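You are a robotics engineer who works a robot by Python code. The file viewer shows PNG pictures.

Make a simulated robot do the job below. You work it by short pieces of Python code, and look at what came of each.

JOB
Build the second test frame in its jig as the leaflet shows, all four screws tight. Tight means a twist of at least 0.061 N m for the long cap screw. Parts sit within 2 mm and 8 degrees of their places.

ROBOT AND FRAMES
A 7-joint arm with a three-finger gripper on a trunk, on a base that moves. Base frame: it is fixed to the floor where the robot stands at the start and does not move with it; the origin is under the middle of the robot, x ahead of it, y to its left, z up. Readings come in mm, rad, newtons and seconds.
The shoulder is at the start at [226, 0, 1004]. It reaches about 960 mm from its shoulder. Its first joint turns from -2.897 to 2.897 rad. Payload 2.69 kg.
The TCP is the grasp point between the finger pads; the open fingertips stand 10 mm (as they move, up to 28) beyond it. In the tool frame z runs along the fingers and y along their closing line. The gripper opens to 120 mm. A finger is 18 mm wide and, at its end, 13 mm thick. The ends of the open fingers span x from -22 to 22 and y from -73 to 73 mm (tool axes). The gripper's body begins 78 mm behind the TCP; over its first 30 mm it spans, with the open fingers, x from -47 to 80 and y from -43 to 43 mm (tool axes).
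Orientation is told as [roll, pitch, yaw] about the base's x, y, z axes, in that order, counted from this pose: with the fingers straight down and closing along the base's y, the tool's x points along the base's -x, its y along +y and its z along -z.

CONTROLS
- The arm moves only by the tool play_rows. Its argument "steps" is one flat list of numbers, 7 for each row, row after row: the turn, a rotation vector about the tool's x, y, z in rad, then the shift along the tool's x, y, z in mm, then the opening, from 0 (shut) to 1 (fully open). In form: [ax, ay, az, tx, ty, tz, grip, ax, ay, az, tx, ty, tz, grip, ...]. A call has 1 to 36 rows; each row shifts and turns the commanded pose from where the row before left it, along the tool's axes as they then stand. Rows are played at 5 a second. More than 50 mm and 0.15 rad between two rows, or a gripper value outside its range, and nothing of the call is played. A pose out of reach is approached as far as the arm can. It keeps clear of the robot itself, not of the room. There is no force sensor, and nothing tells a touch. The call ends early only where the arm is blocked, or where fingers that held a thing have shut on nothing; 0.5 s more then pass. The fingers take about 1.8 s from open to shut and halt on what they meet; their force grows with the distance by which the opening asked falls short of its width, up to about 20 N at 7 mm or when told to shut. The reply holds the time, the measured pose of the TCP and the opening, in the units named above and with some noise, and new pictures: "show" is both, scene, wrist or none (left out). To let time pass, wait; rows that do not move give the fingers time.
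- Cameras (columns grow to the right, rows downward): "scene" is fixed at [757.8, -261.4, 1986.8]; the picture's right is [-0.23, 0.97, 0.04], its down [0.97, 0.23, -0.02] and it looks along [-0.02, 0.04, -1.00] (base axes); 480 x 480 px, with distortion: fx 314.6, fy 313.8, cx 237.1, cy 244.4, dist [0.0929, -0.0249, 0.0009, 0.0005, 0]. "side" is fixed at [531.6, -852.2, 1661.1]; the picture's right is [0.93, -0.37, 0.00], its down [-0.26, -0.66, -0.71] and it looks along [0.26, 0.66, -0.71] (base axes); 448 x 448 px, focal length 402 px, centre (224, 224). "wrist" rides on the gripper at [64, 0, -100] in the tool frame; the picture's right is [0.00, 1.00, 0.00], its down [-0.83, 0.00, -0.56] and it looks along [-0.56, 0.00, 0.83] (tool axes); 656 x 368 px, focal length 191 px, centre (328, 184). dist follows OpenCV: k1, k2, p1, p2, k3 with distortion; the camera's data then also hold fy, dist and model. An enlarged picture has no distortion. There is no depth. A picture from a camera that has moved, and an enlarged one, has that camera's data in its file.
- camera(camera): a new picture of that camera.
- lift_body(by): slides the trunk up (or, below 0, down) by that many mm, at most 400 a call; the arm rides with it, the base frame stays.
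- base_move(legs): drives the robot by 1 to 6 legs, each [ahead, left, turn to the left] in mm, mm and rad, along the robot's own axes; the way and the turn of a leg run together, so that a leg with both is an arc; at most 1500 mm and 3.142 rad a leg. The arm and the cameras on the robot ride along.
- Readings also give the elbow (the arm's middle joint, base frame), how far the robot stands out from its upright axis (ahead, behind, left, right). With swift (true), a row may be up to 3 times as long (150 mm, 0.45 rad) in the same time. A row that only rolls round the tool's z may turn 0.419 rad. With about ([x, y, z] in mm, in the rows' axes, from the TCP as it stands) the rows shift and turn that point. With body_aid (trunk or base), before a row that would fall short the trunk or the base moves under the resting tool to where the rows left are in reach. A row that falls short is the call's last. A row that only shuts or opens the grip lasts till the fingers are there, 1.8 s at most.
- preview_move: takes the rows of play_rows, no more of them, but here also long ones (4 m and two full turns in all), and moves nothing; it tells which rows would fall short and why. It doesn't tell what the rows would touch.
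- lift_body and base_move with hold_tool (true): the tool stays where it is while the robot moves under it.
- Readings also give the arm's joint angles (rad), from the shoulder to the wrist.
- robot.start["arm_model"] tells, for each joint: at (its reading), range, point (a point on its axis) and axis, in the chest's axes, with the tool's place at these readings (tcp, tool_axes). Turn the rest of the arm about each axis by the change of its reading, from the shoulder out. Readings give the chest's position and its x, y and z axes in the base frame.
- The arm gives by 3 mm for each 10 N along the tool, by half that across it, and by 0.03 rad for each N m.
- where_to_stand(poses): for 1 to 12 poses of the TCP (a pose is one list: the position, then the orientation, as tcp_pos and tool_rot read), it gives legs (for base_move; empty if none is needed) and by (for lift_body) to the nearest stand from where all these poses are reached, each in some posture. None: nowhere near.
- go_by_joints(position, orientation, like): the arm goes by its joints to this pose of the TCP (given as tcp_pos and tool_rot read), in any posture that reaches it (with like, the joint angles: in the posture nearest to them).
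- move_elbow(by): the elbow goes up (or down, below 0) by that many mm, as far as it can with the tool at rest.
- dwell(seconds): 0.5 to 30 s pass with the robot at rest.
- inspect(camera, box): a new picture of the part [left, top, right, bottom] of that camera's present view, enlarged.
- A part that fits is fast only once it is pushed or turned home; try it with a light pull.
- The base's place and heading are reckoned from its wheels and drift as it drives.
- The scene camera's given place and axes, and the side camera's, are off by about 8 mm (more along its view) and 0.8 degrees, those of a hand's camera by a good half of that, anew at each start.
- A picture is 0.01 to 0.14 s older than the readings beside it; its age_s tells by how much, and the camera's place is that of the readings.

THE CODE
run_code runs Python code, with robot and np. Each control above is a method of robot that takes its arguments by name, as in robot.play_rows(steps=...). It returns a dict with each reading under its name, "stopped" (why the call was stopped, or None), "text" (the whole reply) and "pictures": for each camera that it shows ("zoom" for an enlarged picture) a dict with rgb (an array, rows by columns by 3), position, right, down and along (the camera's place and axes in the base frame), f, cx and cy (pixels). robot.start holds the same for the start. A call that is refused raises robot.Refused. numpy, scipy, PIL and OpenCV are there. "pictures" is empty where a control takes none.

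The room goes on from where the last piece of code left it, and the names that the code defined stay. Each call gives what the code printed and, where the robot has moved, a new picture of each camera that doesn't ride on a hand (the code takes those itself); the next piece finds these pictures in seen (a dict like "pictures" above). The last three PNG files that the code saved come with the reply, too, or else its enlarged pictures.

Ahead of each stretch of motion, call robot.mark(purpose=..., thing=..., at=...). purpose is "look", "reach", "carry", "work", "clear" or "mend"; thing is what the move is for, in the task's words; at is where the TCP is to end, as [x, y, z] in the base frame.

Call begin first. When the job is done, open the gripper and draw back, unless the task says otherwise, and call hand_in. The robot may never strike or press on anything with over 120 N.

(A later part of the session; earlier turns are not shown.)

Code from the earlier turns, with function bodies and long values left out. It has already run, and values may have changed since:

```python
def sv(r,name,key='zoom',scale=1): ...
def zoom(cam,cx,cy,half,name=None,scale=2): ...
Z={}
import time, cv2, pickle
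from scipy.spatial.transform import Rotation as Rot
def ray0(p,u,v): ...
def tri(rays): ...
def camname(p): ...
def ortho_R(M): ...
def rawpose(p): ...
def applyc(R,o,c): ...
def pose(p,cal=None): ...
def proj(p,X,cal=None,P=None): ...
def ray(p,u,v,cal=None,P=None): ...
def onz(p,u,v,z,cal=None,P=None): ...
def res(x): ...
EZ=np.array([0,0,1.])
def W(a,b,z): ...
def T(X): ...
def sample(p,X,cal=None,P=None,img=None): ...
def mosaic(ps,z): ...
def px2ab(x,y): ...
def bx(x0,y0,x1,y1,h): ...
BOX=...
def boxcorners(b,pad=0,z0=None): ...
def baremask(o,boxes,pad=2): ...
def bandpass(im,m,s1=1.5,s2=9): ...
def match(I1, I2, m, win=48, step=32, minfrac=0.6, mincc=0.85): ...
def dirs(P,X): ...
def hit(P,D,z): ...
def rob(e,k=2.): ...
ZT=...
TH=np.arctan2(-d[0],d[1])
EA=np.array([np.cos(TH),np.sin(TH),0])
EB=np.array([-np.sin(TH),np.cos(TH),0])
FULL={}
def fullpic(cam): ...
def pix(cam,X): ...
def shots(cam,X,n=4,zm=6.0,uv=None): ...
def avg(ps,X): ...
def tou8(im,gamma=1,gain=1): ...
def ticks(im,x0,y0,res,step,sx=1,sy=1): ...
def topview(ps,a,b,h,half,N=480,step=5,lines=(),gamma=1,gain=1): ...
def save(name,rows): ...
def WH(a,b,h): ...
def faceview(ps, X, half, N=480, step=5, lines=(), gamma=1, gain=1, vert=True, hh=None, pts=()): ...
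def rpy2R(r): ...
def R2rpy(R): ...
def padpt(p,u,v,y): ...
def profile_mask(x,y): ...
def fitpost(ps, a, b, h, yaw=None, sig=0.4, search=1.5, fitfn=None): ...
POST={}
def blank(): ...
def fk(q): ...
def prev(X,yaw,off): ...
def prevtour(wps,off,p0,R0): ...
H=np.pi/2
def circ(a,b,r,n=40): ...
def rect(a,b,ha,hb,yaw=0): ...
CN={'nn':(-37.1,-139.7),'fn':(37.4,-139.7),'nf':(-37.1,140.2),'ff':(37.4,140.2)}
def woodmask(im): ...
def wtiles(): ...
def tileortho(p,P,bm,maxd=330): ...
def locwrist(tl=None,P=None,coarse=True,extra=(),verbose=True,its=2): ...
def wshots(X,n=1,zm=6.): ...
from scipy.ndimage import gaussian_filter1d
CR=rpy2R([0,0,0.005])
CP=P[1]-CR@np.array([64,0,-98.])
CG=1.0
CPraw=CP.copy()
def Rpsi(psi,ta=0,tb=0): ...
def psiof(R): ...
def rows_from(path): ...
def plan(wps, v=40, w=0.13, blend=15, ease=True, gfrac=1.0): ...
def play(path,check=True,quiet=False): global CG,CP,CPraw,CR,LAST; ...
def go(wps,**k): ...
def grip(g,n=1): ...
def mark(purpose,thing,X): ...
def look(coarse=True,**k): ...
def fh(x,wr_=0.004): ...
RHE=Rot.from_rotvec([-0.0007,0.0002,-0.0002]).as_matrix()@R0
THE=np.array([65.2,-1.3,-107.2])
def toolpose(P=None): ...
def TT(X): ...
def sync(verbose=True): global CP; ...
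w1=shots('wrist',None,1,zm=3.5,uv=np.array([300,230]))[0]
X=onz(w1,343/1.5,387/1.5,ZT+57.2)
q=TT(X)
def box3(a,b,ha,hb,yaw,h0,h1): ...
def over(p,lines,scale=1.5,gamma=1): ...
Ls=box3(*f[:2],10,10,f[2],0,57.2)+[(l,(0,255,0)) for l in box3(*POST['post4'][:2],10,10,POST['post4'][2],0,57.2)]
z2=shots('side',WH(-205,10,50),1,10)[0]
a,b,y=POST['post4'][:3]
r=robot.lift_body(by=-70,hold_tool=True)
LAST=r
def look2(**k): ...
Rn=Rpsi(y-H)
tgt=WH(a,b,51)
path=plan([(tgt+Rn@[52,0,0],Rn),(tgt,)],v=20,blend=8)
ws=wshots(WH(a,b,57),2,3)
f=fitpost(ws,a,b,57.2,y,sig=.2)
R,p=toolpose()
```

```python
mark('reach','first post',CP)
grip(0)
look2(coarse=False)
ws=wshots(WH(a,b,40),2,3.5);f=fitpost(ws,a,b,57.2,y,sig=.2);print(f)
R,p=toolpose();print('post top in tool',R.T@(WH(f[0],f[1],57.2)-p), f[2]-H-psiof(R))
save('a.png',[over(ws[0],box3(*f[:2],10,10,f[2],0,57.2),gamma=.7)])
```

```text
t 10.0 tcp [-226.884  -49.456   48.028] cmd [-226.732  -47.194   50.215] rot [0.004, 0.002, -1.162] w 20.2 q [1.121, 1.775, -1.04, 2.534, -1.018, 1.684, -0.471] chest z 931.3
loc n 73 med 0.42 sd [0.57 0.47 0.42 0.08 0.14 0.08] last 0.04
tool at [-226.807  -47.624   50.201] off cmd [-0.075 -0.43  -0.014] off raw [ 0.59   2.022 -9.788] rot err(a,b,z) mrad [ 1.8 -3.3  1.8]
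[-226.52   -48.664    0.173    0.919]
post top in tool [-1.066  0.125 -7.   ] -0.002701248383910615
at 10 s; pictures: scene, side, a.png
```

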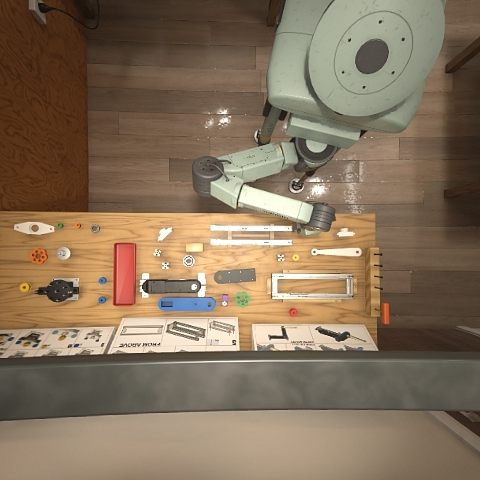

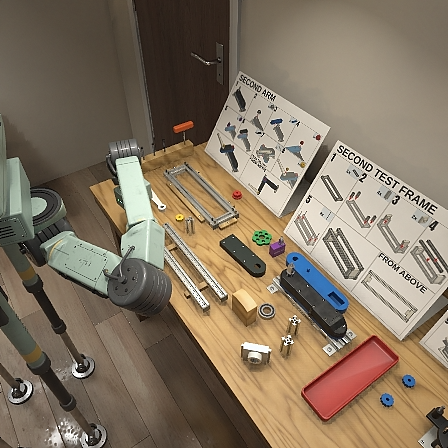

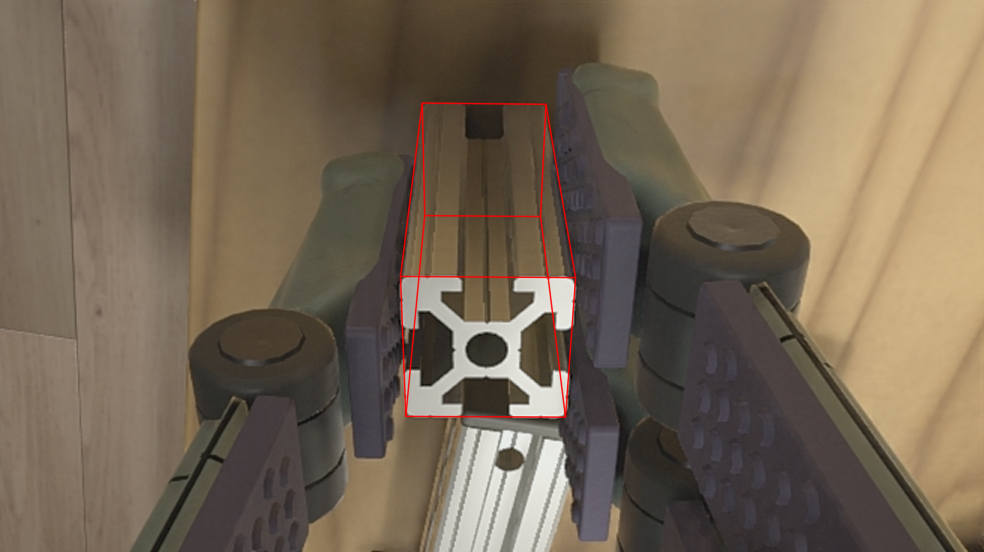

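```python
def Robj(yaw): return Rot.from_rotvec([0,0,TH+yaw]).as_matrix()
def sethold(X,Ro):
    global HP,HR
    R,p=toolpose();HP=R.T@(X-p);HR=R.T@Ro
def held():
    R,p=toolpose();return p+R@HP,R@HR
def tcpfor(X,R): return X-R@HP
def heldbox(ha,hb,h0,h1,ca=0,cb=0):
    X,Ro=held();r=rect(ca,cb,ha,hb);L=[X+np.c_[r,np.full(5,h)]@Ro.T for h in(h0,h1)]
    return L+[np.array([L[0][i],L[1][i]]) for i in range(4)]
def heldinfo(yaw=0):
    X,Ro=held();e=Rot.from_matrix(Robj(yaw).T@Ro).as_rotvec();e=Rot.from_rotvec([0,0,yaw]).apply(e);print('held at',TT(X),'rot(a,b,z) mrad',np.round(e*1e3,1));return X,Ro
def keys(c):
    L=[]
    for s_ in(-1,1):
        r=rect(c[0],c[1]+s_*7.3,1.7,1.2);L.append((WH(r[:,0],r[:,1],np.full(5,30.)),(0,255,0)))
    return L
sethold(WH(f[0],f[1],0),Robj(f[2]));print(HP)
BOX['post4old']=bx(930,98,972,138,0.1);del BOX['post4']
c=CN['ff'];Rn=Rpsi(-H)
mark('carry','first post',tcpfor(WH(*c,20),Rn))
go([(CP+[0,0,60],),(tcpfor(WH(*c,62),Rn),Rn),(tcpfor(WH(*c,36),Rn),)],v=40,blend=15)
look2();heldinfo()
ws=wshots(WH(*c,55),2,3.2);sd=shots('side',WH(*c,40),3)
save('a.png',[[over(ws[0],heldbox(10,10,0,57.2)+keys(c),gamma=.7),faceview(sd,WH(*c,40),22,N=440,hh=27.6,lines=heldbox(10,10,0,57.2)[:1]+keys(c))]])
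```

```text
[-1.136 -0.077 50.199]
t 12.9 tcp [ 37.55  139.618  85.128] cmd [ 37.477 141.336  86.199] rot [0.0, 0.003, -1.339] w 20.2 q [0.23, 1.934, -1.459, 1.524, -1.21, 1.689, -0.463] chest z 934.1
loc n 151 med 0.41 sd [0.16 0.15 0.1  0.04 0.05 0.03] last 0.05
tool at [ 37.898 141.025  87.441] off cmd [ 0.421 -0.311  1.242] off raw [ 1.011  1.71  -8.546] rot err(a,b,z) mrad [ 1.5 -0.3 -0.8]
held at [ 37.834 139.962  37.24 ] rot(a,b,z) mrad [ 0.2  3.2 -3.5]
at 13 s; pictures: scene, side, a.png
```

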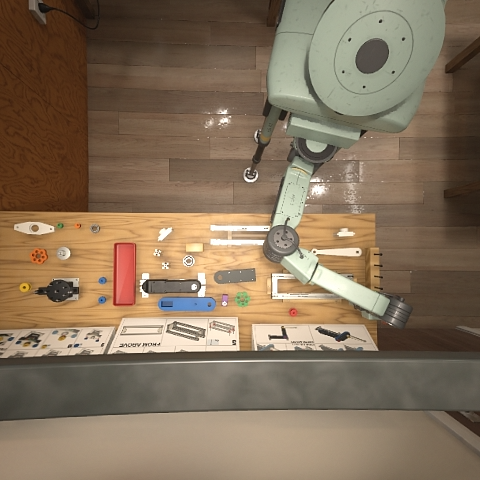

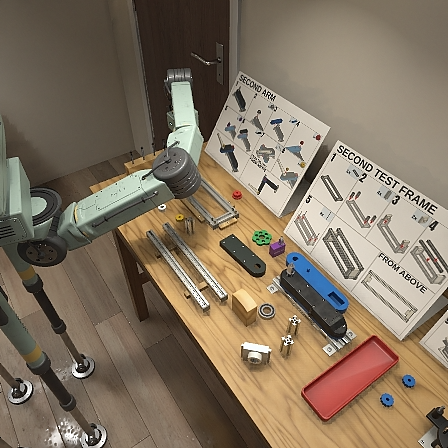

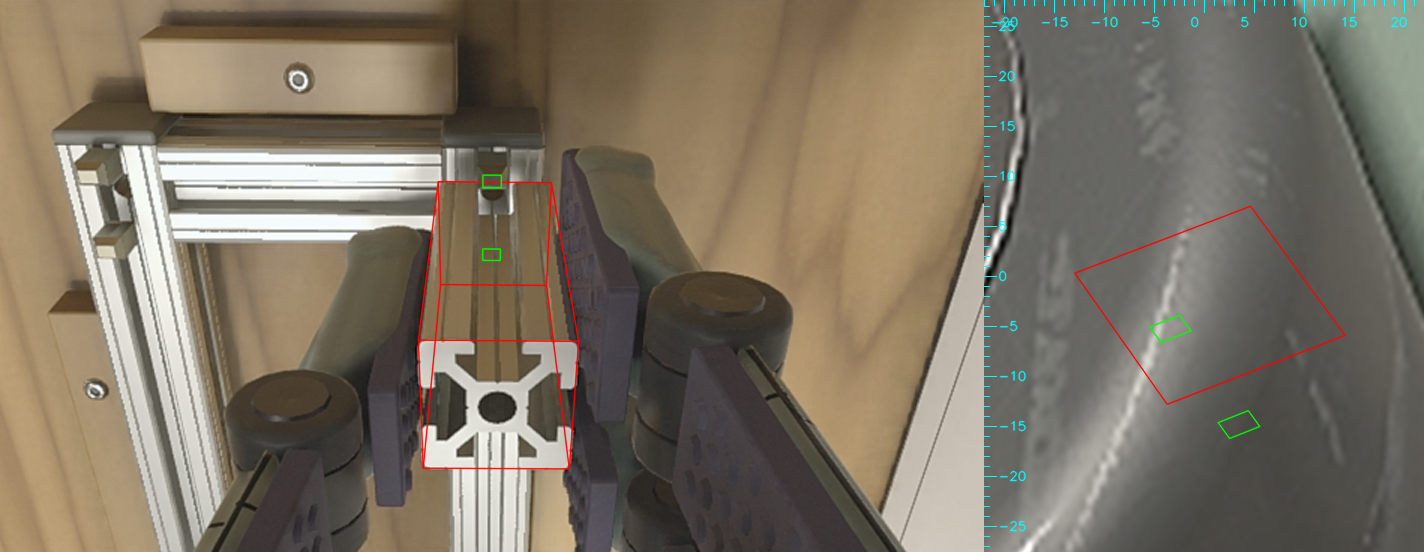

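```python
def aim(X,yaw=0,fixrot=True):
    # command that brings the held thing's origin to X, upright and at this yaw
    R,p=toolpose();Ro=R@HR
    dR=Robj(yaw)@Ro.T if fixrot else np.eye(3)
    return (X-dR@R@HP,dR@CR)
q=aim(WH(c[0]+.1,c[1],31.5))
go([q,(q[0]-[0,0,13],)],v=5,blend=0)
look2(coarse=False);heldinfo()
ws=wshots(WH(*c,45),2,3.2);print(fitpost(ws,*c,77.2,0,sig=.2))
save('a.png',[[over(ws[0],heldbox(10,10,0,57.2)+keys(c),gamma=.7)]])
```

```text
t 14.0 tcp [ 37.727 139.063  67.928] cmd [ 37.397 141.274  68.701] rot [0.0, 0.003, -1.339] w 20.2 q [0.236, 1.913, -1.478, 1.548, -1.229, 1.663, -0.454] chest z 934.1
loc n 120 med 0.39 sd [0.22 0.19 0.11 0.05 0.05 0.03] last 0.06
tool at [ 37.969 140.943  70.197] off cmd [ 0.572 -0.331  1.496] off raw [ 1.583  1.379 -7.05 ] rot err(a,b,z) mrad [ 1.2  2.5 -3.7]
held at [ 37.928 139.855  19.996] rot(a,b,z) mrad [-0.3  2.8 -2.9]
[ 38.072 139.882  -0.002   0.844]
at 14 s; pictures: scene, side, a.png
```

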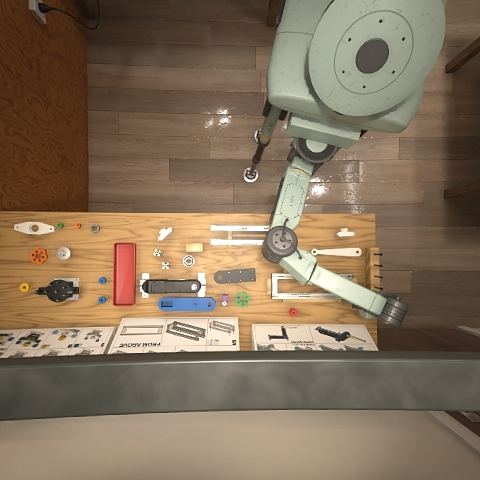

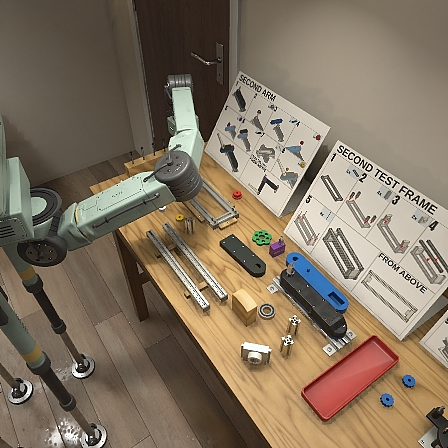

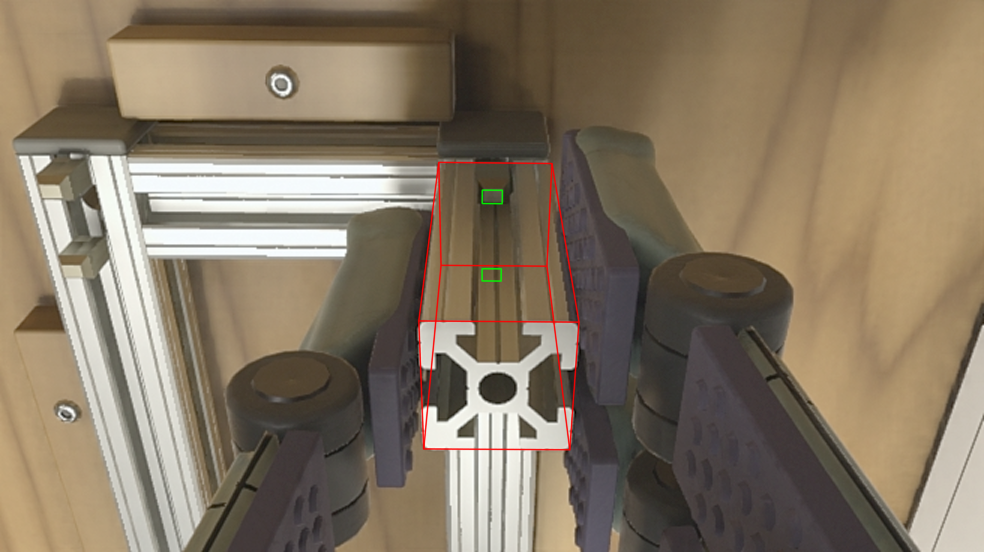

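```python
OFF=np.array([1.1,1.7,-9.1])
def V(a,b,z): return a*EA+b*EB+z*EZ
def unsync():
    global CP
    CP=CPraw+V(*OFF)
def postbox(k):
    c=CN[k];BOX['p'+k]=(c[0]-11,c[0]+11,c[1]-11,c[1]+11,78)
def release_to_post(k,name,dy=0,hz=128):
    a,b,y=POST[k][:3]
    mark('clear','post',CP+[0,0,hz-70]);grip(0.35)
    unsync();Rn=Rpsi(y+dy-H);t=TT(CP)
    mark('reach',name,WH(a,b,51))
    go([(WH(t[0],t[1],hz-14),),(WH(t[0],t[1],hz+8),),(WH(a,b,hz),Rn),(WH(a,b,51),)],v=40,blend=11)
    return atpost(k,dy)
def atpost(k,dy=0,coarse=True):
    a,b,y=POST[k][:3];look2(coarse=coarse)
    ws=wshots(WH(a,b,40),2,3.5);f=fitpost(ws,a,b,57.2,y+dy,sig=.2,search=2.5);print(f)
    R,p=toolpose();print('post top in tool',R.T@(WH(f[0],f[1],57.2)-p), f[2]-H-psiof(R))
    save('a.png',[over(ws[0],box3(*f[:2],10,10,f[2],0,57.2),scale=1.2,gamma=.7)]);return f
postbox('ff')
print(fitpost(shots('side',WH(*POST['post3'][:2],57),2),*POST['post3'][:2],57.2,POST['post3'][2]))
f=release_to_post('post3','second post')
```

```text
[-107.176 -123.812    0.072    0.566]
t 14.8 tcp [ 36.771 139.802  66.128] cmd [ 37.969 140.943  70.197] rot [0.002, 0.003, -1.339] w 41.7 q [0.237, 1.911, -1.48, 1.553, -1.23, 1.66, -0.452] chest z 934.0
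t 17.9 tcp [-107.487 -123.936   50.628] cmd [-107.184 -123.798   51.   ] rot [0.001, -0.003, -1.266] w 41.7 q [1.117, 1.799, -1.244, 2.175, -1.197, 1.702, -0.752] chest z 933.9
loc n 152 med 0.41 sd [0.15 0.14 0.07 0.03 0.04 0.03] last 0.04
tool at [-107.342 -122.137   52.123] off cmd [-0.158  1.661  1.123] off raw [ 0.942  3.361 -7.977] rot err(a,b,z) mrad [-6.  -1.3 -1.7]
[-107.217 -123.692    0.074    0.933]
post top in tool [-1.591  0.017 -5.067] 0.0021323810589952696
at 18 s; pictures: scene, side, a.png
```

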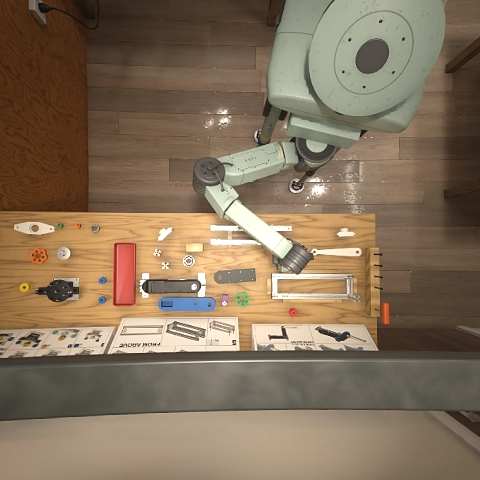

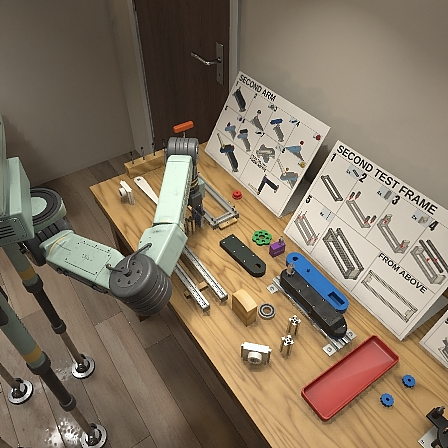

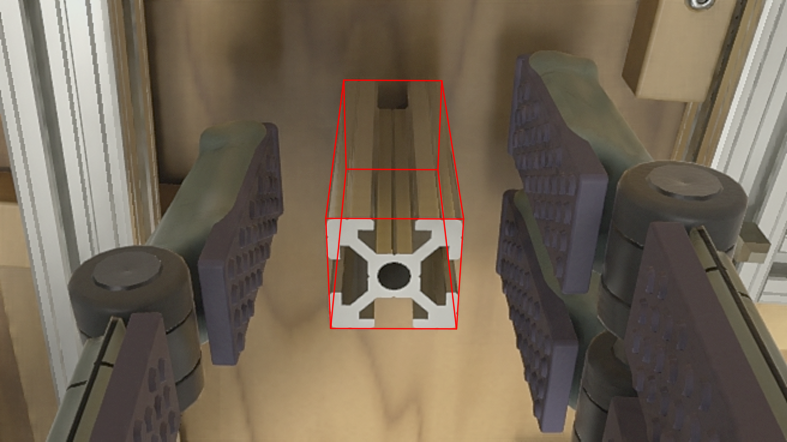

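```python
def take_post(k,name,ck,f,hc=62,via=()):
    grip(0);look2(coarse=False)
    ws=wshots(WH(f[0],f[1],40),2,3.5);f=fitpost(ws,f[0],f[1],57.2,f[2],sig=.2);print(f)
    assert f[3]>.6 and 18<LAST['grip_width']<22
    sethold(WH(f[0],f[1],0),Robj(f[2]));print('HP',HP)
    BOX[k]=BOX[k][:4]+(0.1,)
    c=CN[ck];Rn=Rpsi(-H);unsync()
    mark('carry',name,tcpfor(WH(*c,20),Rn))
    go([(CP+[0,0,hc],)]+list(via)+[(tcpfor(WH(*c,hc),Rn),Rn),(tcpfor(WH(*c,37),Rn),)],v=40,blend=15)
    look2();heldinfo()
    ws=wshots(WH(*c,55),2,3.2)
    save('a.png',[[over(ws[0],heldbox(10,10,0,57.2)+keys(c),gamma=.7)]])
take_post('post3','second post','nf',f)
print('first post',fitpost(wshots(WH(*CN['ff'],77),2,3.5),*CN['ff'],77.2,0,sig=.2))
```

```text
t 18.6 tcp [-107.315 -124.079   50.228] cmd [-107.342 -122.137   52.123] rot [0.003, -0.003, -1.266] w 20.2 q [1.117, 1.799, -1.244, 2.175, -1.199, 1.7, -0.752] chest z 933.9
loc n 147 med 0.41 sd [0.15 0.14 0.08 0.03 0.04 0.03] last 0.02
tool at [-107.207 -122.275   51.698] off cmd [ 0.135 -0.138 -0.425] off raw [ 1.077  3.223 -8.402] rot err(a,b,z) mrad [-5.7 -1.9 -1.6]
[-107.044 -123.673    0.074    0.927]
HP [-1.103 -0.017 51.705]
t 21.2 tcp [-37.764 139.597  86.228] cmd [-37.083 141.303  88.705] rot [-0.001, -0.002, -1.341] w 20.2 q [0.323, 1.929, -1.36, 1.787, -1.173, 1.689, -0.271] chest z 934.2
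loc n 228 med 0.42 sd [0.1  0.11 0.06 0.03 0.03 0.01] last 0.03
tool at [-36.29  141.345  88.666] off cmd [ 0.793  0.042 -0.039] off raw [ 1.893  1.742 -9.139] rot err(a,b,z) mrad [-4.6  1.4 -2.3]
held at [-36.383 140.005  36.967] rot(a,b,z) mrad [ 1.3  2.9 -0.9]
first post [ 37.951 140.001  -0.002   0.938]
at 21 s; pictures: scene, side, a.png
```

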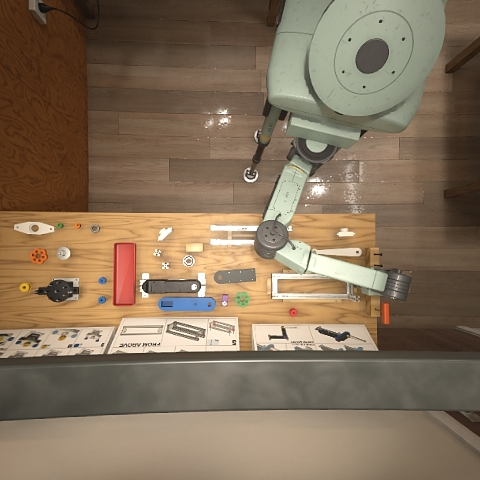

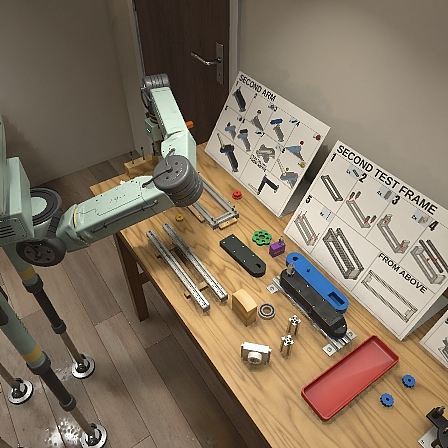

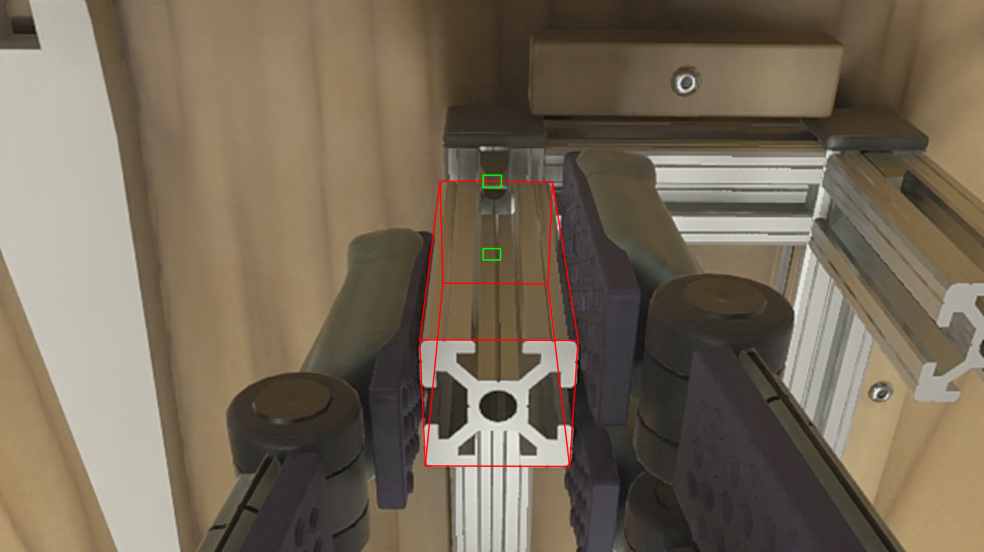

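```python
def seat_post(ck,da=0,db=0):
    c=CN[ck]
    q=aim(WH(c[0]+da,c[1]+db,31.5),fixrot=False)
    go([q,(q[0]-[0,0,13.5],)],v=5,blend=0)
    look2(coarse=False);heldinfo()
    ws=wshots(WH(*c,45),2,3.2);print(fitpost(ws,*c,77.2,0,sig=.2))
    k6=wshots(WH(c[0],c[1]+7,28),2,6)
    save('a.png',[[over(ws[0],heldbox(10,10,0,57.2)+keys(c),scale=1.25,gamma=.7),topview(k6,c[0],c[1]+10,30,12,N=460,lines=[rect(c[0],c[1]+7.3,1.7,1.2)],gamma=.7)]]);postbox(ck)
seat_post('nf',0,0.3)
```

```text
t 22.6 tcp [-37.455 140.038  70.928] cmd [-37.007 141.84   69.7  ] rot [0.002, -0.002, -1.341] w 20.2 q [0.326, 1.908, -1.384, 1.813, -1.199, 1.663, -0.26] chest z 934.4
loc n 157 med 0.48 sd [0.12 0.13 0.08 0.04 0.03 0.02] last 0.06
tool at [-37.103 141.631  71.641] off cmd [-0.095 -0.209  1.941] off raw [ 1.798  1.533 -7.198] rot err(a,b,z) mrad [-4.9 -1.7 -1.8]
held at [-37.033 140.277  19.941] rot(a,b,z) mrad [ 1.  -0.2 -0.4]
[-37.07  140.23   -0.      0.836]
at 23 s; pictures: scene, side, a.png
```

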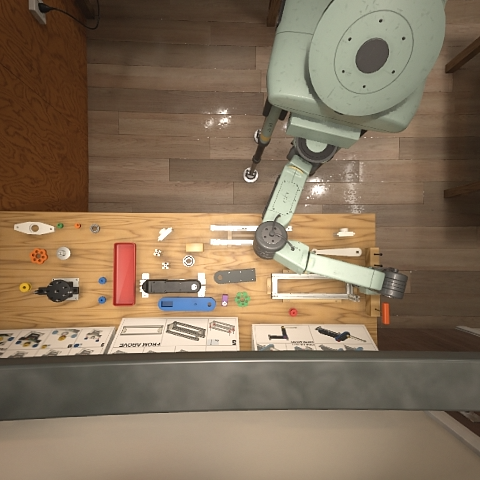

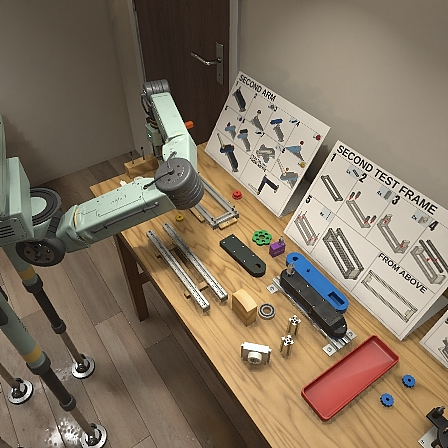

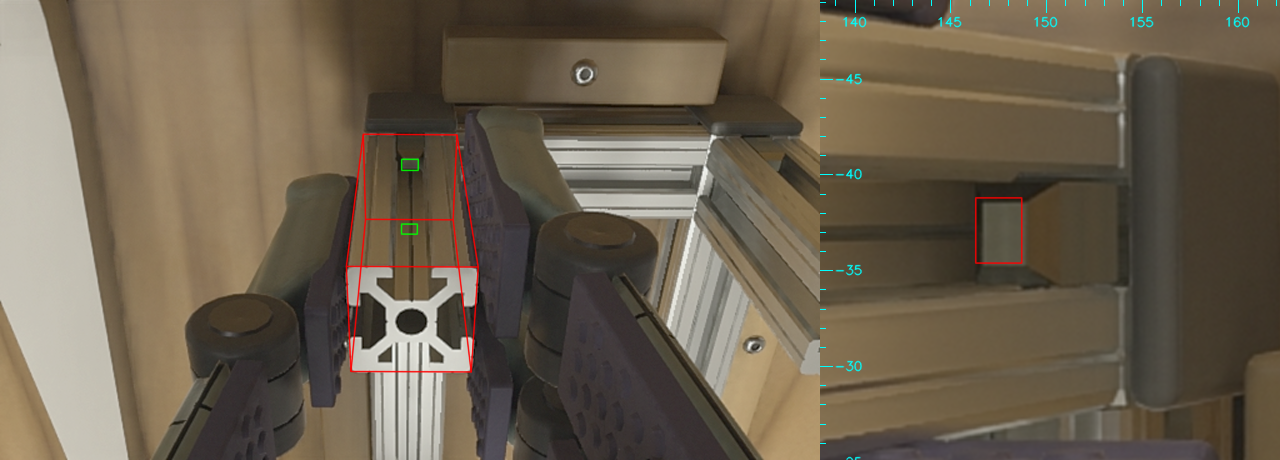

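```python
for k in('post1','post2'): print(fitpost(shots('scene',WH(*POST[k][:2],57),2),*POST[k][:2],57.2,POST[k][2]))
OFF=np.array([1.1,2.5,-8.7])
f=release_to_post('post2','third post')
```

```text
[-125.779 -565.595   -0.305    0.932]
[ -79.854 -536.972   -0.03     0.922]
t 23.4 tcp [-38.56  139.271  66.228] cmd [-37.103 141.631  71.641] rot [0.0, -0.001, -1.341] w 41.6 q [0.328, 1.906, -1.388, 1.819, -1.201, 1.66, -0.26] chest z 934.2
t 28.2 tcp [ -80.055 -539.31    46.128] cmd [ -79.844 -536.981   51.   ] rot [0.0, 0.002, -1.364] w 41.6 q [1.267, 1.784, -1.47, 1.15, -1.415, 1.747, -1.864] chest z 933.9
loc n 99 med 0.63 sd [0.35 0.38 0.36 0.08 0.11 0.08] last 0.36
tool at [ -81.465 -536.99    48.242] off cmd [-1.621 -0.009 -2.758] off raw [ -0.521   2.491 -11.458] rot err(a,b,z) mrad [-3.6  1.8  4.3]
[ -79.838 -536.518   -0.028    0.925]
post top in tool [ 0.48   1.6   -8.962] -0.0023502942904216617
at 28 s; pictures: scene, side, a.png
```

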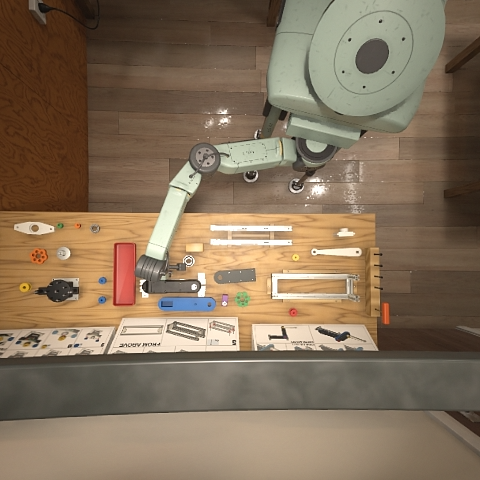

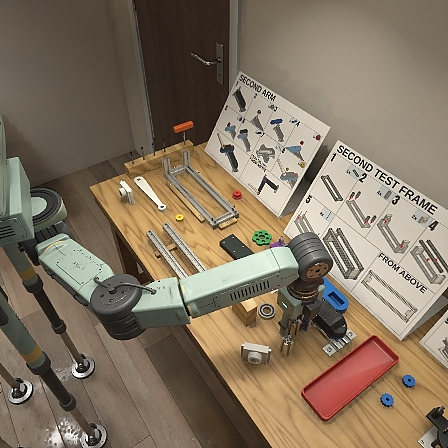

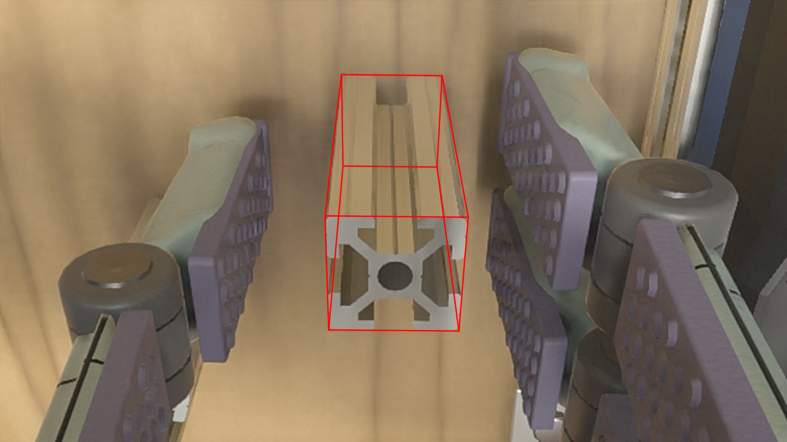

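```python
locwrist.__defaults__=(None,None,True,(),True,3)
OFF=np.array([0.8,2.0,-9.2])
take_post('post2','third post','fn',f,hc=78)
```

```text
t 29.2 tcp [ -80.055 -539.31    46.428] cmd [ -81.465 -536.99    48.242] rot [-0.001, -0.001, -1.367] w 20.0 q [1.267, 1.784, -1.47, 1.15, -1.414, 1.747, -1.861] chest z 933.9
loc n 98 med 0.66 sd [0.36 0.44 0.41 0.08 0.12 0.09] last 0.02
tool at [ -81.484 -536.947   48.606] off cmd [-0.019  0.043  0.363] off raw [ -0.54    2.534 -11.094] rot err(a,b,z) mrad [-3.6  1.1 -0.2]
[ -81.572 -536.562   -0.036    0.874]
HP [ 0.557 -0.051 48.604]
t 32.7 tcp [  38.438 -142.1     82.528] cmd [  37.451 -140.257   85.604] rot [0.0, 0.001, -1.343] w 20.0 q [0.827, 1.925, -1.422, 1.627, -1.204, 1.689, -0.944] chest z 933.9
loc n 165 med 0.56 sd [0.2  0.29 0.17 0.07 0.07 0.05] last 0.01
tool at [  37.603 -140.68    85.252] off cmd [ 0.153 -0.423 -0.352] off raw [ 0.953  1.577 -9.552] rot err(a,b,z) mrad [-0.8  0.  -6.5]
held at [  37.555 -140.159   36.648] rot(a,b,z) mrad [  2.8  -1.  -12.8]
at 33 s; pictures: scene, side, a.png
```

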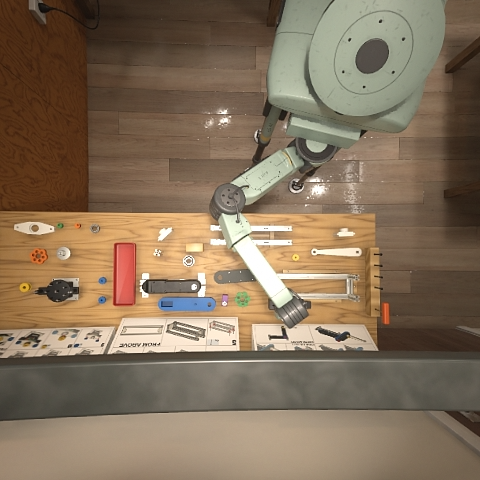

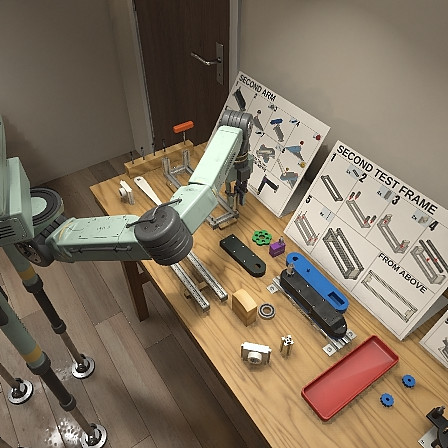

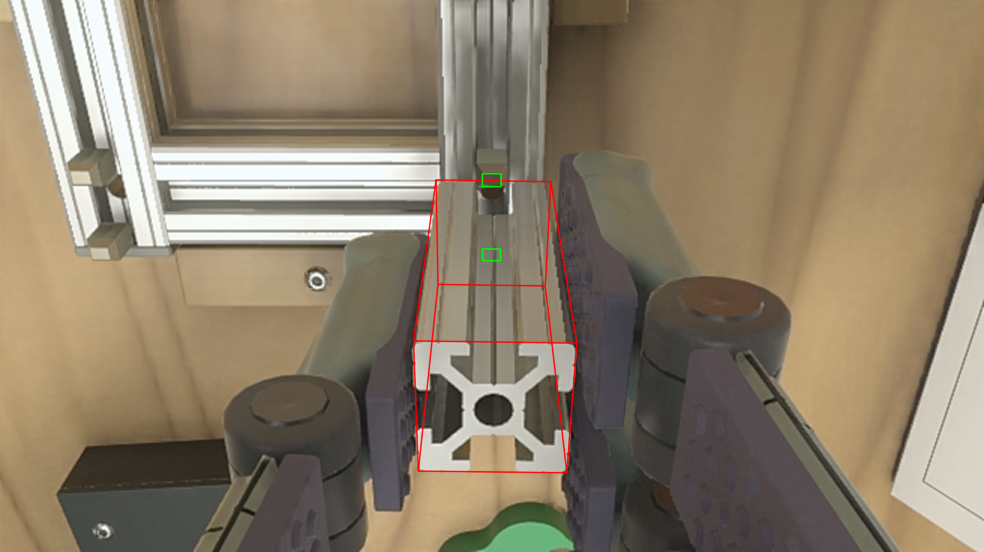

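```python
def aim(X,yaw=0,fixrot=True):
    R,p=toolpose();Ro=R@HR
    e=Rot.from_matrix(Robj(yaw)@Ro.T).as_rotvec()
    if fixrot is not True: e[:2]=0
    if fixrot is None: e[2]=0
    dR=Rot.from_rotvec(e).as_matrix()
    return (X-dR@R@HP,dR@CR)
seat_post('fn',0,0.1)
```

```text
t 33.9 tcp [  36.148 -141.355   67.028] cmd [  37.455 -140.12    66.605] rot [0.004, 0.0, -1.331] w 20.0 q [0.833, 1.904, -1.44, 1.656, -1.229, 1.663, -0.944] chest z 934.1
loc n 138 med 0.56 sd [0.27 0.31 0.19 0.07 0.07 0.05] last 0.03
tool at [  36.919 -139.442   68.722] off cmd [-0.536  0.677  2.117] off raw [ 0.417  2.254 -7.435] rot err(a,b,z) mrad [-2.6 -2.9 -6. ]
held at [  37.007 -139.014   20.116] rot(a,b,z) mrad [ 1.  -3.9  0.5]
[  36.878 -139.15     0.004    0.911]
at 34 s; pictures: scene, side, a.png
```

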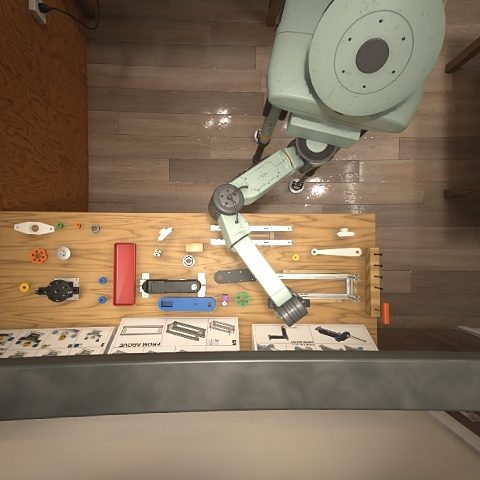

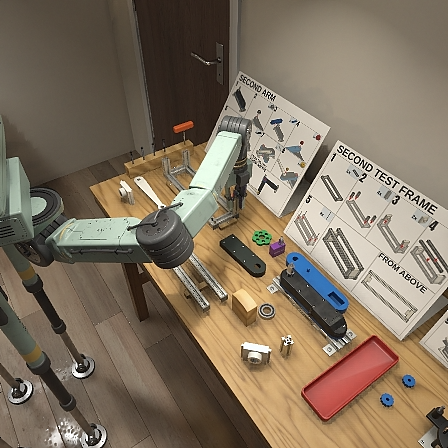

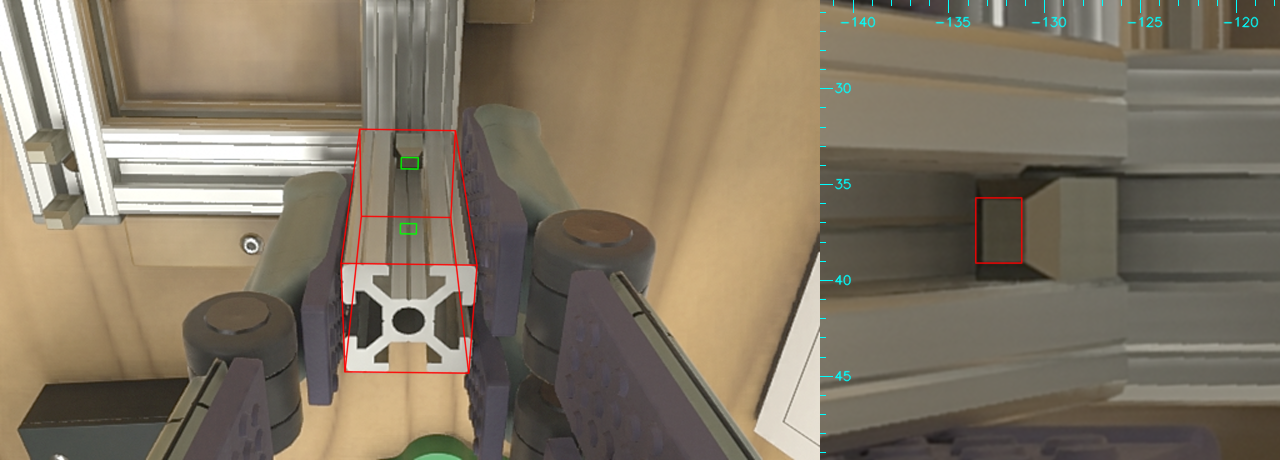

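```python
def plateoutline(a,b,yaw,w=27,t=8,tl=32.3,tw=2.65):
    q=np.array([[-w,-t],[w,-t],[w,-tw],[tl,-tw],[tl,tw],[w,tw],[w,t],[-w,t],[-w,tw],[-tl,tw],[-tl,-tw],[-w,-tw],[-w,-t]])
    c,s_=np.cos(yaw),np.sin(yaw);return q@np.array([[c,s_],[-s_,c]])+[a,b]
def edgeoff(ps,X0,X1,n,rng_=1.5,sign=-1,chan=None,N=15,sm=0.25):
    # offsets along n of the strongest edge, at N places between X0 and X1
    s_=np.arange(-rng_-1,rng_+1,0.05);u=np.linspace(0,1,N*4)
    X=X0+u[:,None,None]*(X1-X0)+s_[None,:,None]*n
    im=avg(ps,X);g=im@np.array(chan if chan is not None else [0.1,0.3,0.6]);g=g.reshape(N,4,-1).mean(1)
    d=gaussian_filter1d(g,sm/0.05,axis=1,order=1);d=np.abs(d) if sign==0 else d*sign
    d[:,np.abs(s_)>rng_]=0
    return s_[d.argmax(1)],u.reshape(N,4).mean(1)
def fitplate(ps,a,b,yaw,h,edges='NSEWnsew',w=26.9,t=7.9,its=3,r0=2.0):
    for it in range(its):
        e1=V(np.cos(yaw),np.sin(yaw),0);e2=V(-np.sin(yaw),np.cos(yaw),0);C=WH(a,b,h);rg=r0 if it==0 else .8;o={}
        for k,(p0,p1,n) in {'N':((-24,t),(24,t),e2),'S':((-24,-t),(24,-t),-e2),'E':((w,3.6),(w,6.8),e1),'e':((w,-3.6),(w,-6.8),e1),'W':((-w,3.6),(-w,6.8),-e1),'w':((-w,-3.6),(-w,-6.8),-e1)}.items():
            d,u=edgeoff(ps,C+p0[0]*e1+p0[1]*e2,C+p1[0]*e1+p1[1]*e2,n,rg,N=16 if k in'NS' else 3)
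            if k in 'NS':
                from scipy.stats import theilslopes
                sl=theilslopes(d,(u-.5)*48)[0];o[k]=(np.median(d-sl*(u-.5)*48),sl)
            else: o[k]=np.median(d)
        dx=(o['E']+o['e']-o['W']-o['w'])/4;dy=(o['N'][0]-o['S'][0])/2;yaw+=(o['N'][1]-o['S'][1])/2
        a,b=TT(C+dx*e1+dy*e2)[:2]
    return np.array([a,b,yaw,2*w+(o['E']+o['e']+o['W']+o['w'])/2,2*t+o['N'][0]+o['S'][0]])
X=onz(Z['t_parts'],297/2,289/2,ZT+56.3);q1=TT(X);X=onz(Z['t_parts2'],689/2,458/2,ZT+56.3);q2=TT(X);print(q1,q2)
ims=[];PL={}
for k,q,yw in(('plate1',q1,-0.82),('plate2',q2,-H+0.025)):
    row=[];o=[]
    for cam in('scene','side'):
        s_=shots(cam,WH(*q),4);f_=fitplate(s_,q[0],q[1],yw,56.3);print(k,cam,f_);o.append(f_)
        row.append(topview(s_,q[0],q[1],56.3,36,N=350,step=20,lines=[plateoutline(*f_[:3])]))
    ims+=row;PL[k]=o[0]
save('a.png',[ims])
```

```text
[-192.387 -539.678   56.3  ] [-193.914  112.935   56.3  ]
plate1 scene [-192.07  -539.553   -0.807   53.1     15.7  ]
plate1 side [-192.426 -540.04    -0.807   53.05    15.8  ]
plate2 scene [-193.845  112.912   -1.542   52.95    15.6  ]
plate2 side [-194.134  112.479   -1.541   53.375   15.8  ]
at 34 s; pictures: a.png
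```

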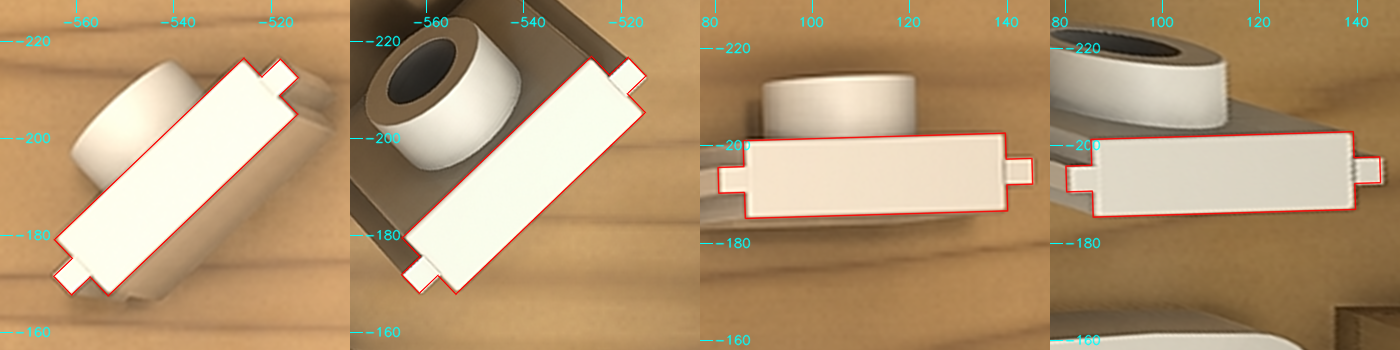

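```python
go([(CP+V(0.7,-0.6,1.6),)])
OFF=np.array([0.0,2.5,-10.5])
f=release_to_post('post1','fourth post')
```

```text
t 34.3 tcp [  36.343 -141.401   66.928] cmd [  37.619 -140.042   70.322] rot [-0.001, 0.001, -1.332] w 20.0 q [0.833, 1.904, -1.44, 1.653, -1.225, 1.665, -0.946] chest z 934.0
t 35.1 tcp [  36.273 -143.439   64.428] cmd [  37.619 -140.042   70.322] rot [-0.001, 0.001, -1.332] w 41.7 q [0.834, 1.901, -1.442, 1.655, -1.227, 1.663, -0.948] chest z 933.9
t 39.1 tcp [-123.533 -569.027   48.928] cmd [-125.837 -565.594   51.   ] rot [0.002, -0.001, -1.644] w 41.7 q [1.358, 1.784, -1.463, 1.162, -1.417, 1.751, -1.662] chest z 933.8
loc n 91 med 0.45 sd [0.5  0.5  0.41 0.09 0.13 0.09] last 0.03
tool at [-125.007 -565.626   50.375] off cmd [ 0.83  -0.033 -0.625] off raw [  0.83    2.467 -11.125] rot err(a,b,z) mrad [-3.4 -1.9 -1.1]
[-125.842 -565.576   -0.305    0.896]
post top in tool [-0.222 -0.792 -6.826] 0.000940436172750081
at 39 s; pictures: scene, side, a.png
```

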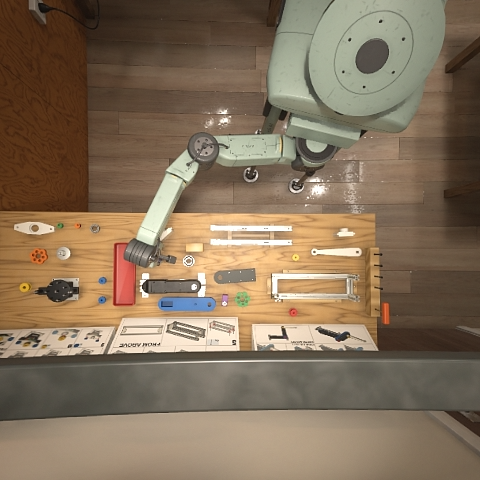

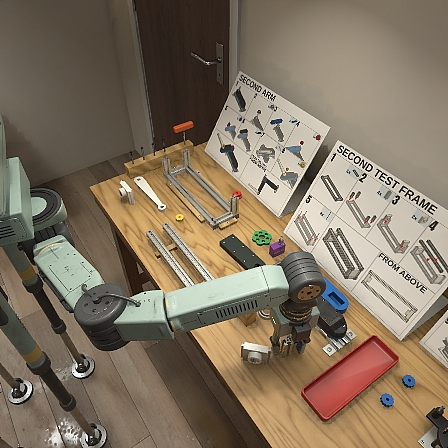

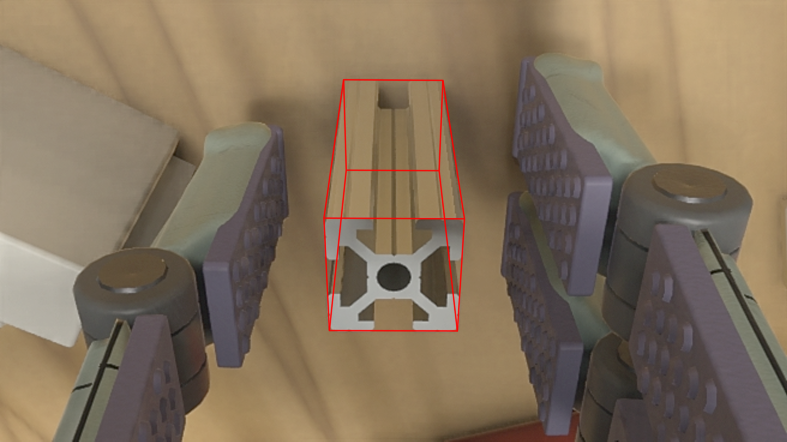

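```python
def checkposts(ks,cams=('scene','side')):
    for k in ks:
        print(k,CN[k],[fitpost(shots(cam,WH(*CN[k],77),3),*CN[k],77.2,0) for cam in cams])
checkposts(['ff','nf','fn'])
OFF=np.array([0.8,2.2,-9.3])
take_post('post1','fourth post','nn',f,hc=78)
```

```text
ff (37.4, 140.2) [array([ 37.809, 139.869,   0.   ,   0.89 ]), array([ 37.796, 139.859,   0.001,   0.844])]
nf (-37.1, 140.2) [array([-37.106, 140.165,  -0.001,   0.899]), array([-37.107, 140.088,  -0.001,   0.862])]
fn (37.4, -139.7) [array([  37.018, -139.345,    0.003,    0.88 ]), array([  37.002, -139.35 ,    0.003,    0.872])]
t 40.0 tcp [-123.413 -568.953   49.028] cmd [-125.007 -565.626   50.375] rot [0.002, -0.001, -1.644] w 19.9 q [1.358, 1.784, -1.461, 1.162, -1.415, 1.751, -1.662] chest z 933.8
loc n 90 med 0.47 sd [0.37 0.43 0.35 0.08 0.11 0.07] last 0.02
tool at [-124.955 -565.688   50.28 ] off cmd [ 0.053 -0.061 -0.095] off raw [  0.882   2.406 -11.22 ] rot err(a,b,z) mrad [-3.1 -1.2 -1.2]
[-124.889 -565.848   -0.307    0.887]
HP [-0.     0.006 50.28 ]
t 43.6 tcp [ -39.292 -141.038   83.528] cmd [ -37.106 -139.7     87.28 ] rot [-0.001, -0.003, -1.342] w 19.9 q [1.025, 1.969, -1.349, 1.901, -1.124, 1.641, -0.859] chest z 934.1
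loc n 154 med 0.61 sd [0.16 0.19 0.11 0.06 0.04 0.02] last 0.01
tool at [ -39.155 -139.326   86.007] off cmd [-2.049  0.373 -1.273] off raw [ -1.249   2.573 -10.573] rot err(a,b,z) mrad [-6.1  2.4 -3.8]
held at [ -39.271 -139.634   35.728] rot(a,b,z) mrad [-3.5  4.5 -5.4]
at 44 s; pictures: scene, side, a.png
```

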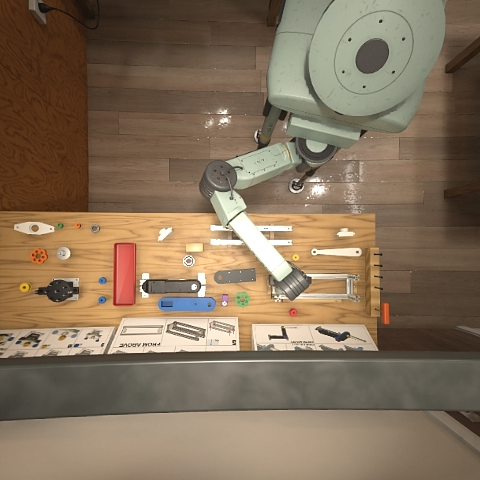

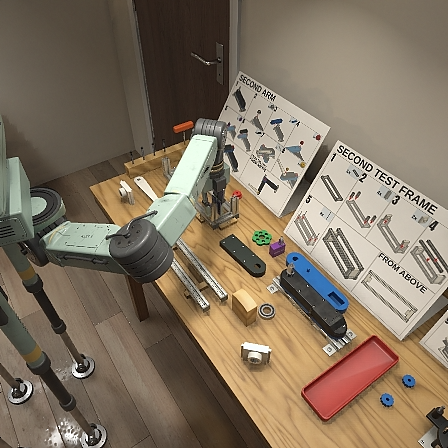

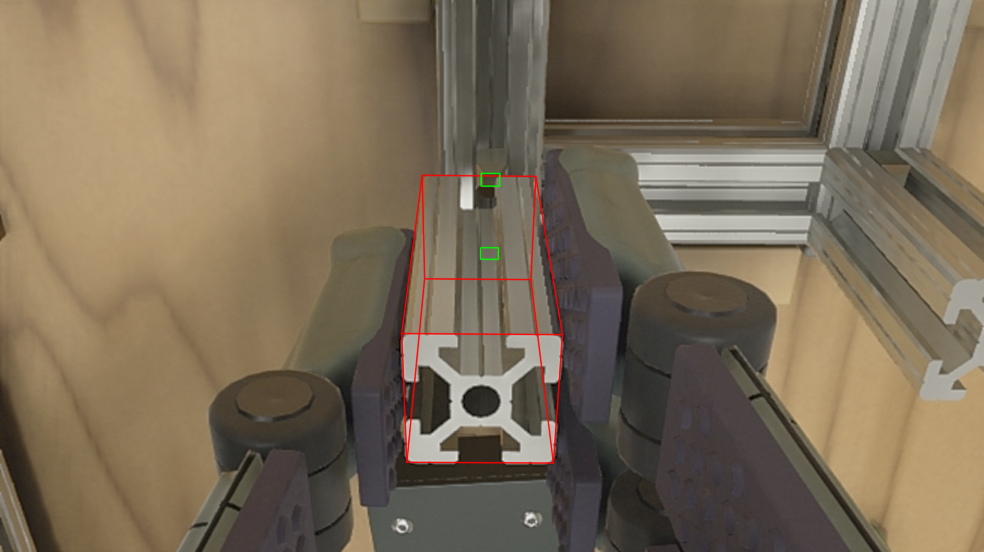

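```python
c=CN['nn']
go([aim(WH(c[0]-.1,c[1]+.15,31.3),fixrot=False)],v=3)
look2(coarse=False);X,_=heldinfo()
ws=wshots(WH(*c,55),2,3.2);sd=shots('side',WH(*c,40),3)
save('a.png',[[over(ws[0],heldbox(10,10,0,57.2)+keys(c),scale=1.2,gamma=.7)[:440],faceview(sd,WH(*c,35),22,N=440,lines=heldbox(10,10,0,57.2)[:1]+keys(c))]])
```

```text
t 44.5 tcp [ -36.177 -141.773   79.128] cmd [ -37.086 -139.242   81.579] rot [-0.003, -0.004, -1.336] w 19.9 q [1.018, 1.962, -1.361, 1.894, -1.134, 1.635, -0.869] chest z 934.1
loc n 146 med 0.54 sd [0.19 0.19 0.12 0.06 0.05 0.02] last 0.01
tool at [ -35.28  -140.351   81.115] off cmd [ 1.806 -1.11  -0.464] off raw [  0.557   1.464 -11.037] rot err(a,b,z) mrad [-5.5  2.4 -1.9]
held at [ -35.397 -140.627   30.836] rot(a,b,z) mrad [-2.8  4.5  2. ]
at 45 s; pictures: scene, side, a.png
```

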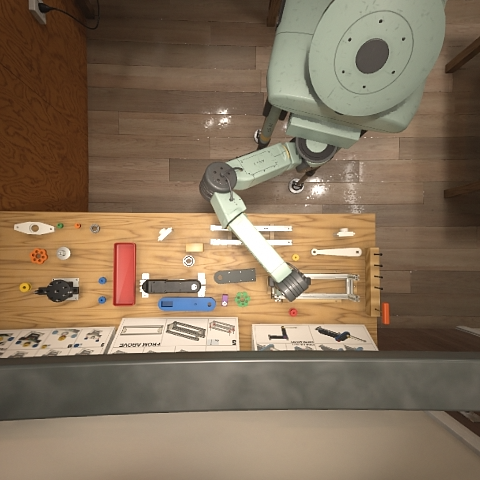

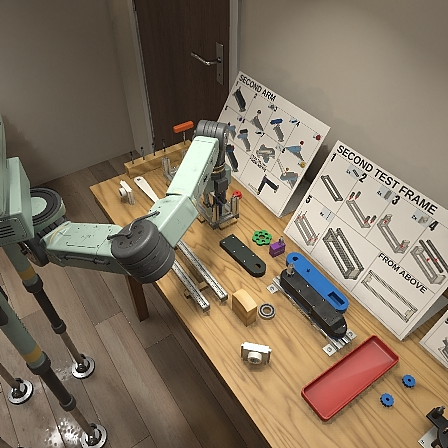

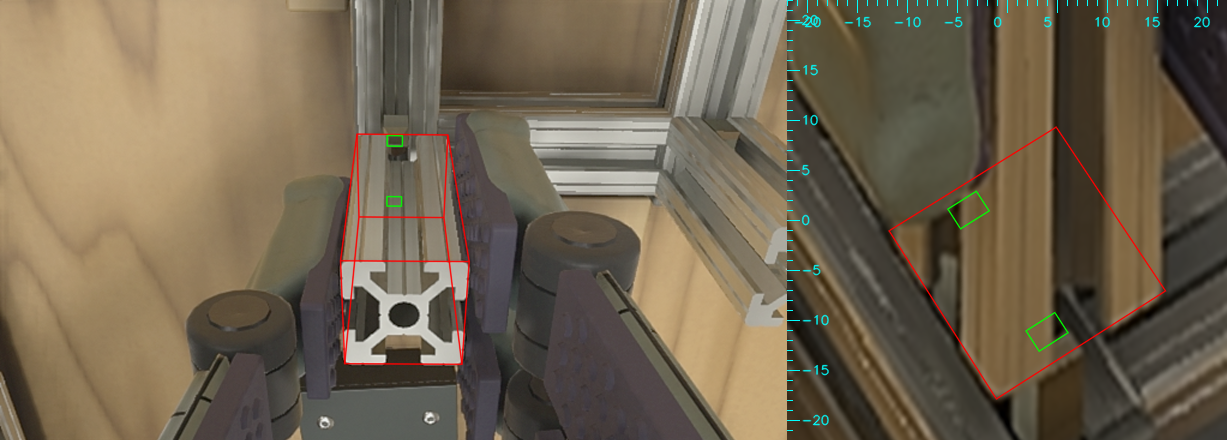

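```python
p1=CP+V(-1.1,0.7,-0.6)
play([(p1,CR,CG)]+[(p1-[0,0,z],CR,CG) for z in (2,5,8,9.2)])
look2(coarse=False);X,_=heldinfo()
ws=wshots(WH(*c,55),2,3.2);sd=shots('side',WH(*c,40),3)
save('a.png',[[over(ws[0],heldbox(10,10,0,57.2)+keys(c),scale=1.2,gamma=.7)[:440],faceview(sd,WH(*c,35),22,N=440,lines=heldbox(10,10,0,57.2)[:1]+keys(c))]])
```

```text
t 45.8 tcp [ -36.538 -141.996   68.328] cmd [ -36.38  -139.651   71.315] rot [-0.004, -0.004, -1.336] w 19.9 q [1.019, 1.95, -1.375, 1.913, -1.15, 1.621, -0.862] chest z 934.1
loc n 124 med 0.58 sd [0.21 0.23 0.15 0.07 0.05 0.03] last 0.01
tool at [ -36.376 -139.677   70.974] off cmd [ 0.004 -0.026 -0.342] off raw [  0.561   1.437 -11.379] rot err(a,b,z) mrad [-6.   3.1 -1.4]
held at [ -36.527 -139.98    20.694] rot(a,b,z) mrad [-3.4  5.2  2.5]
at 46 s; pictures: scene, side, a.png
```

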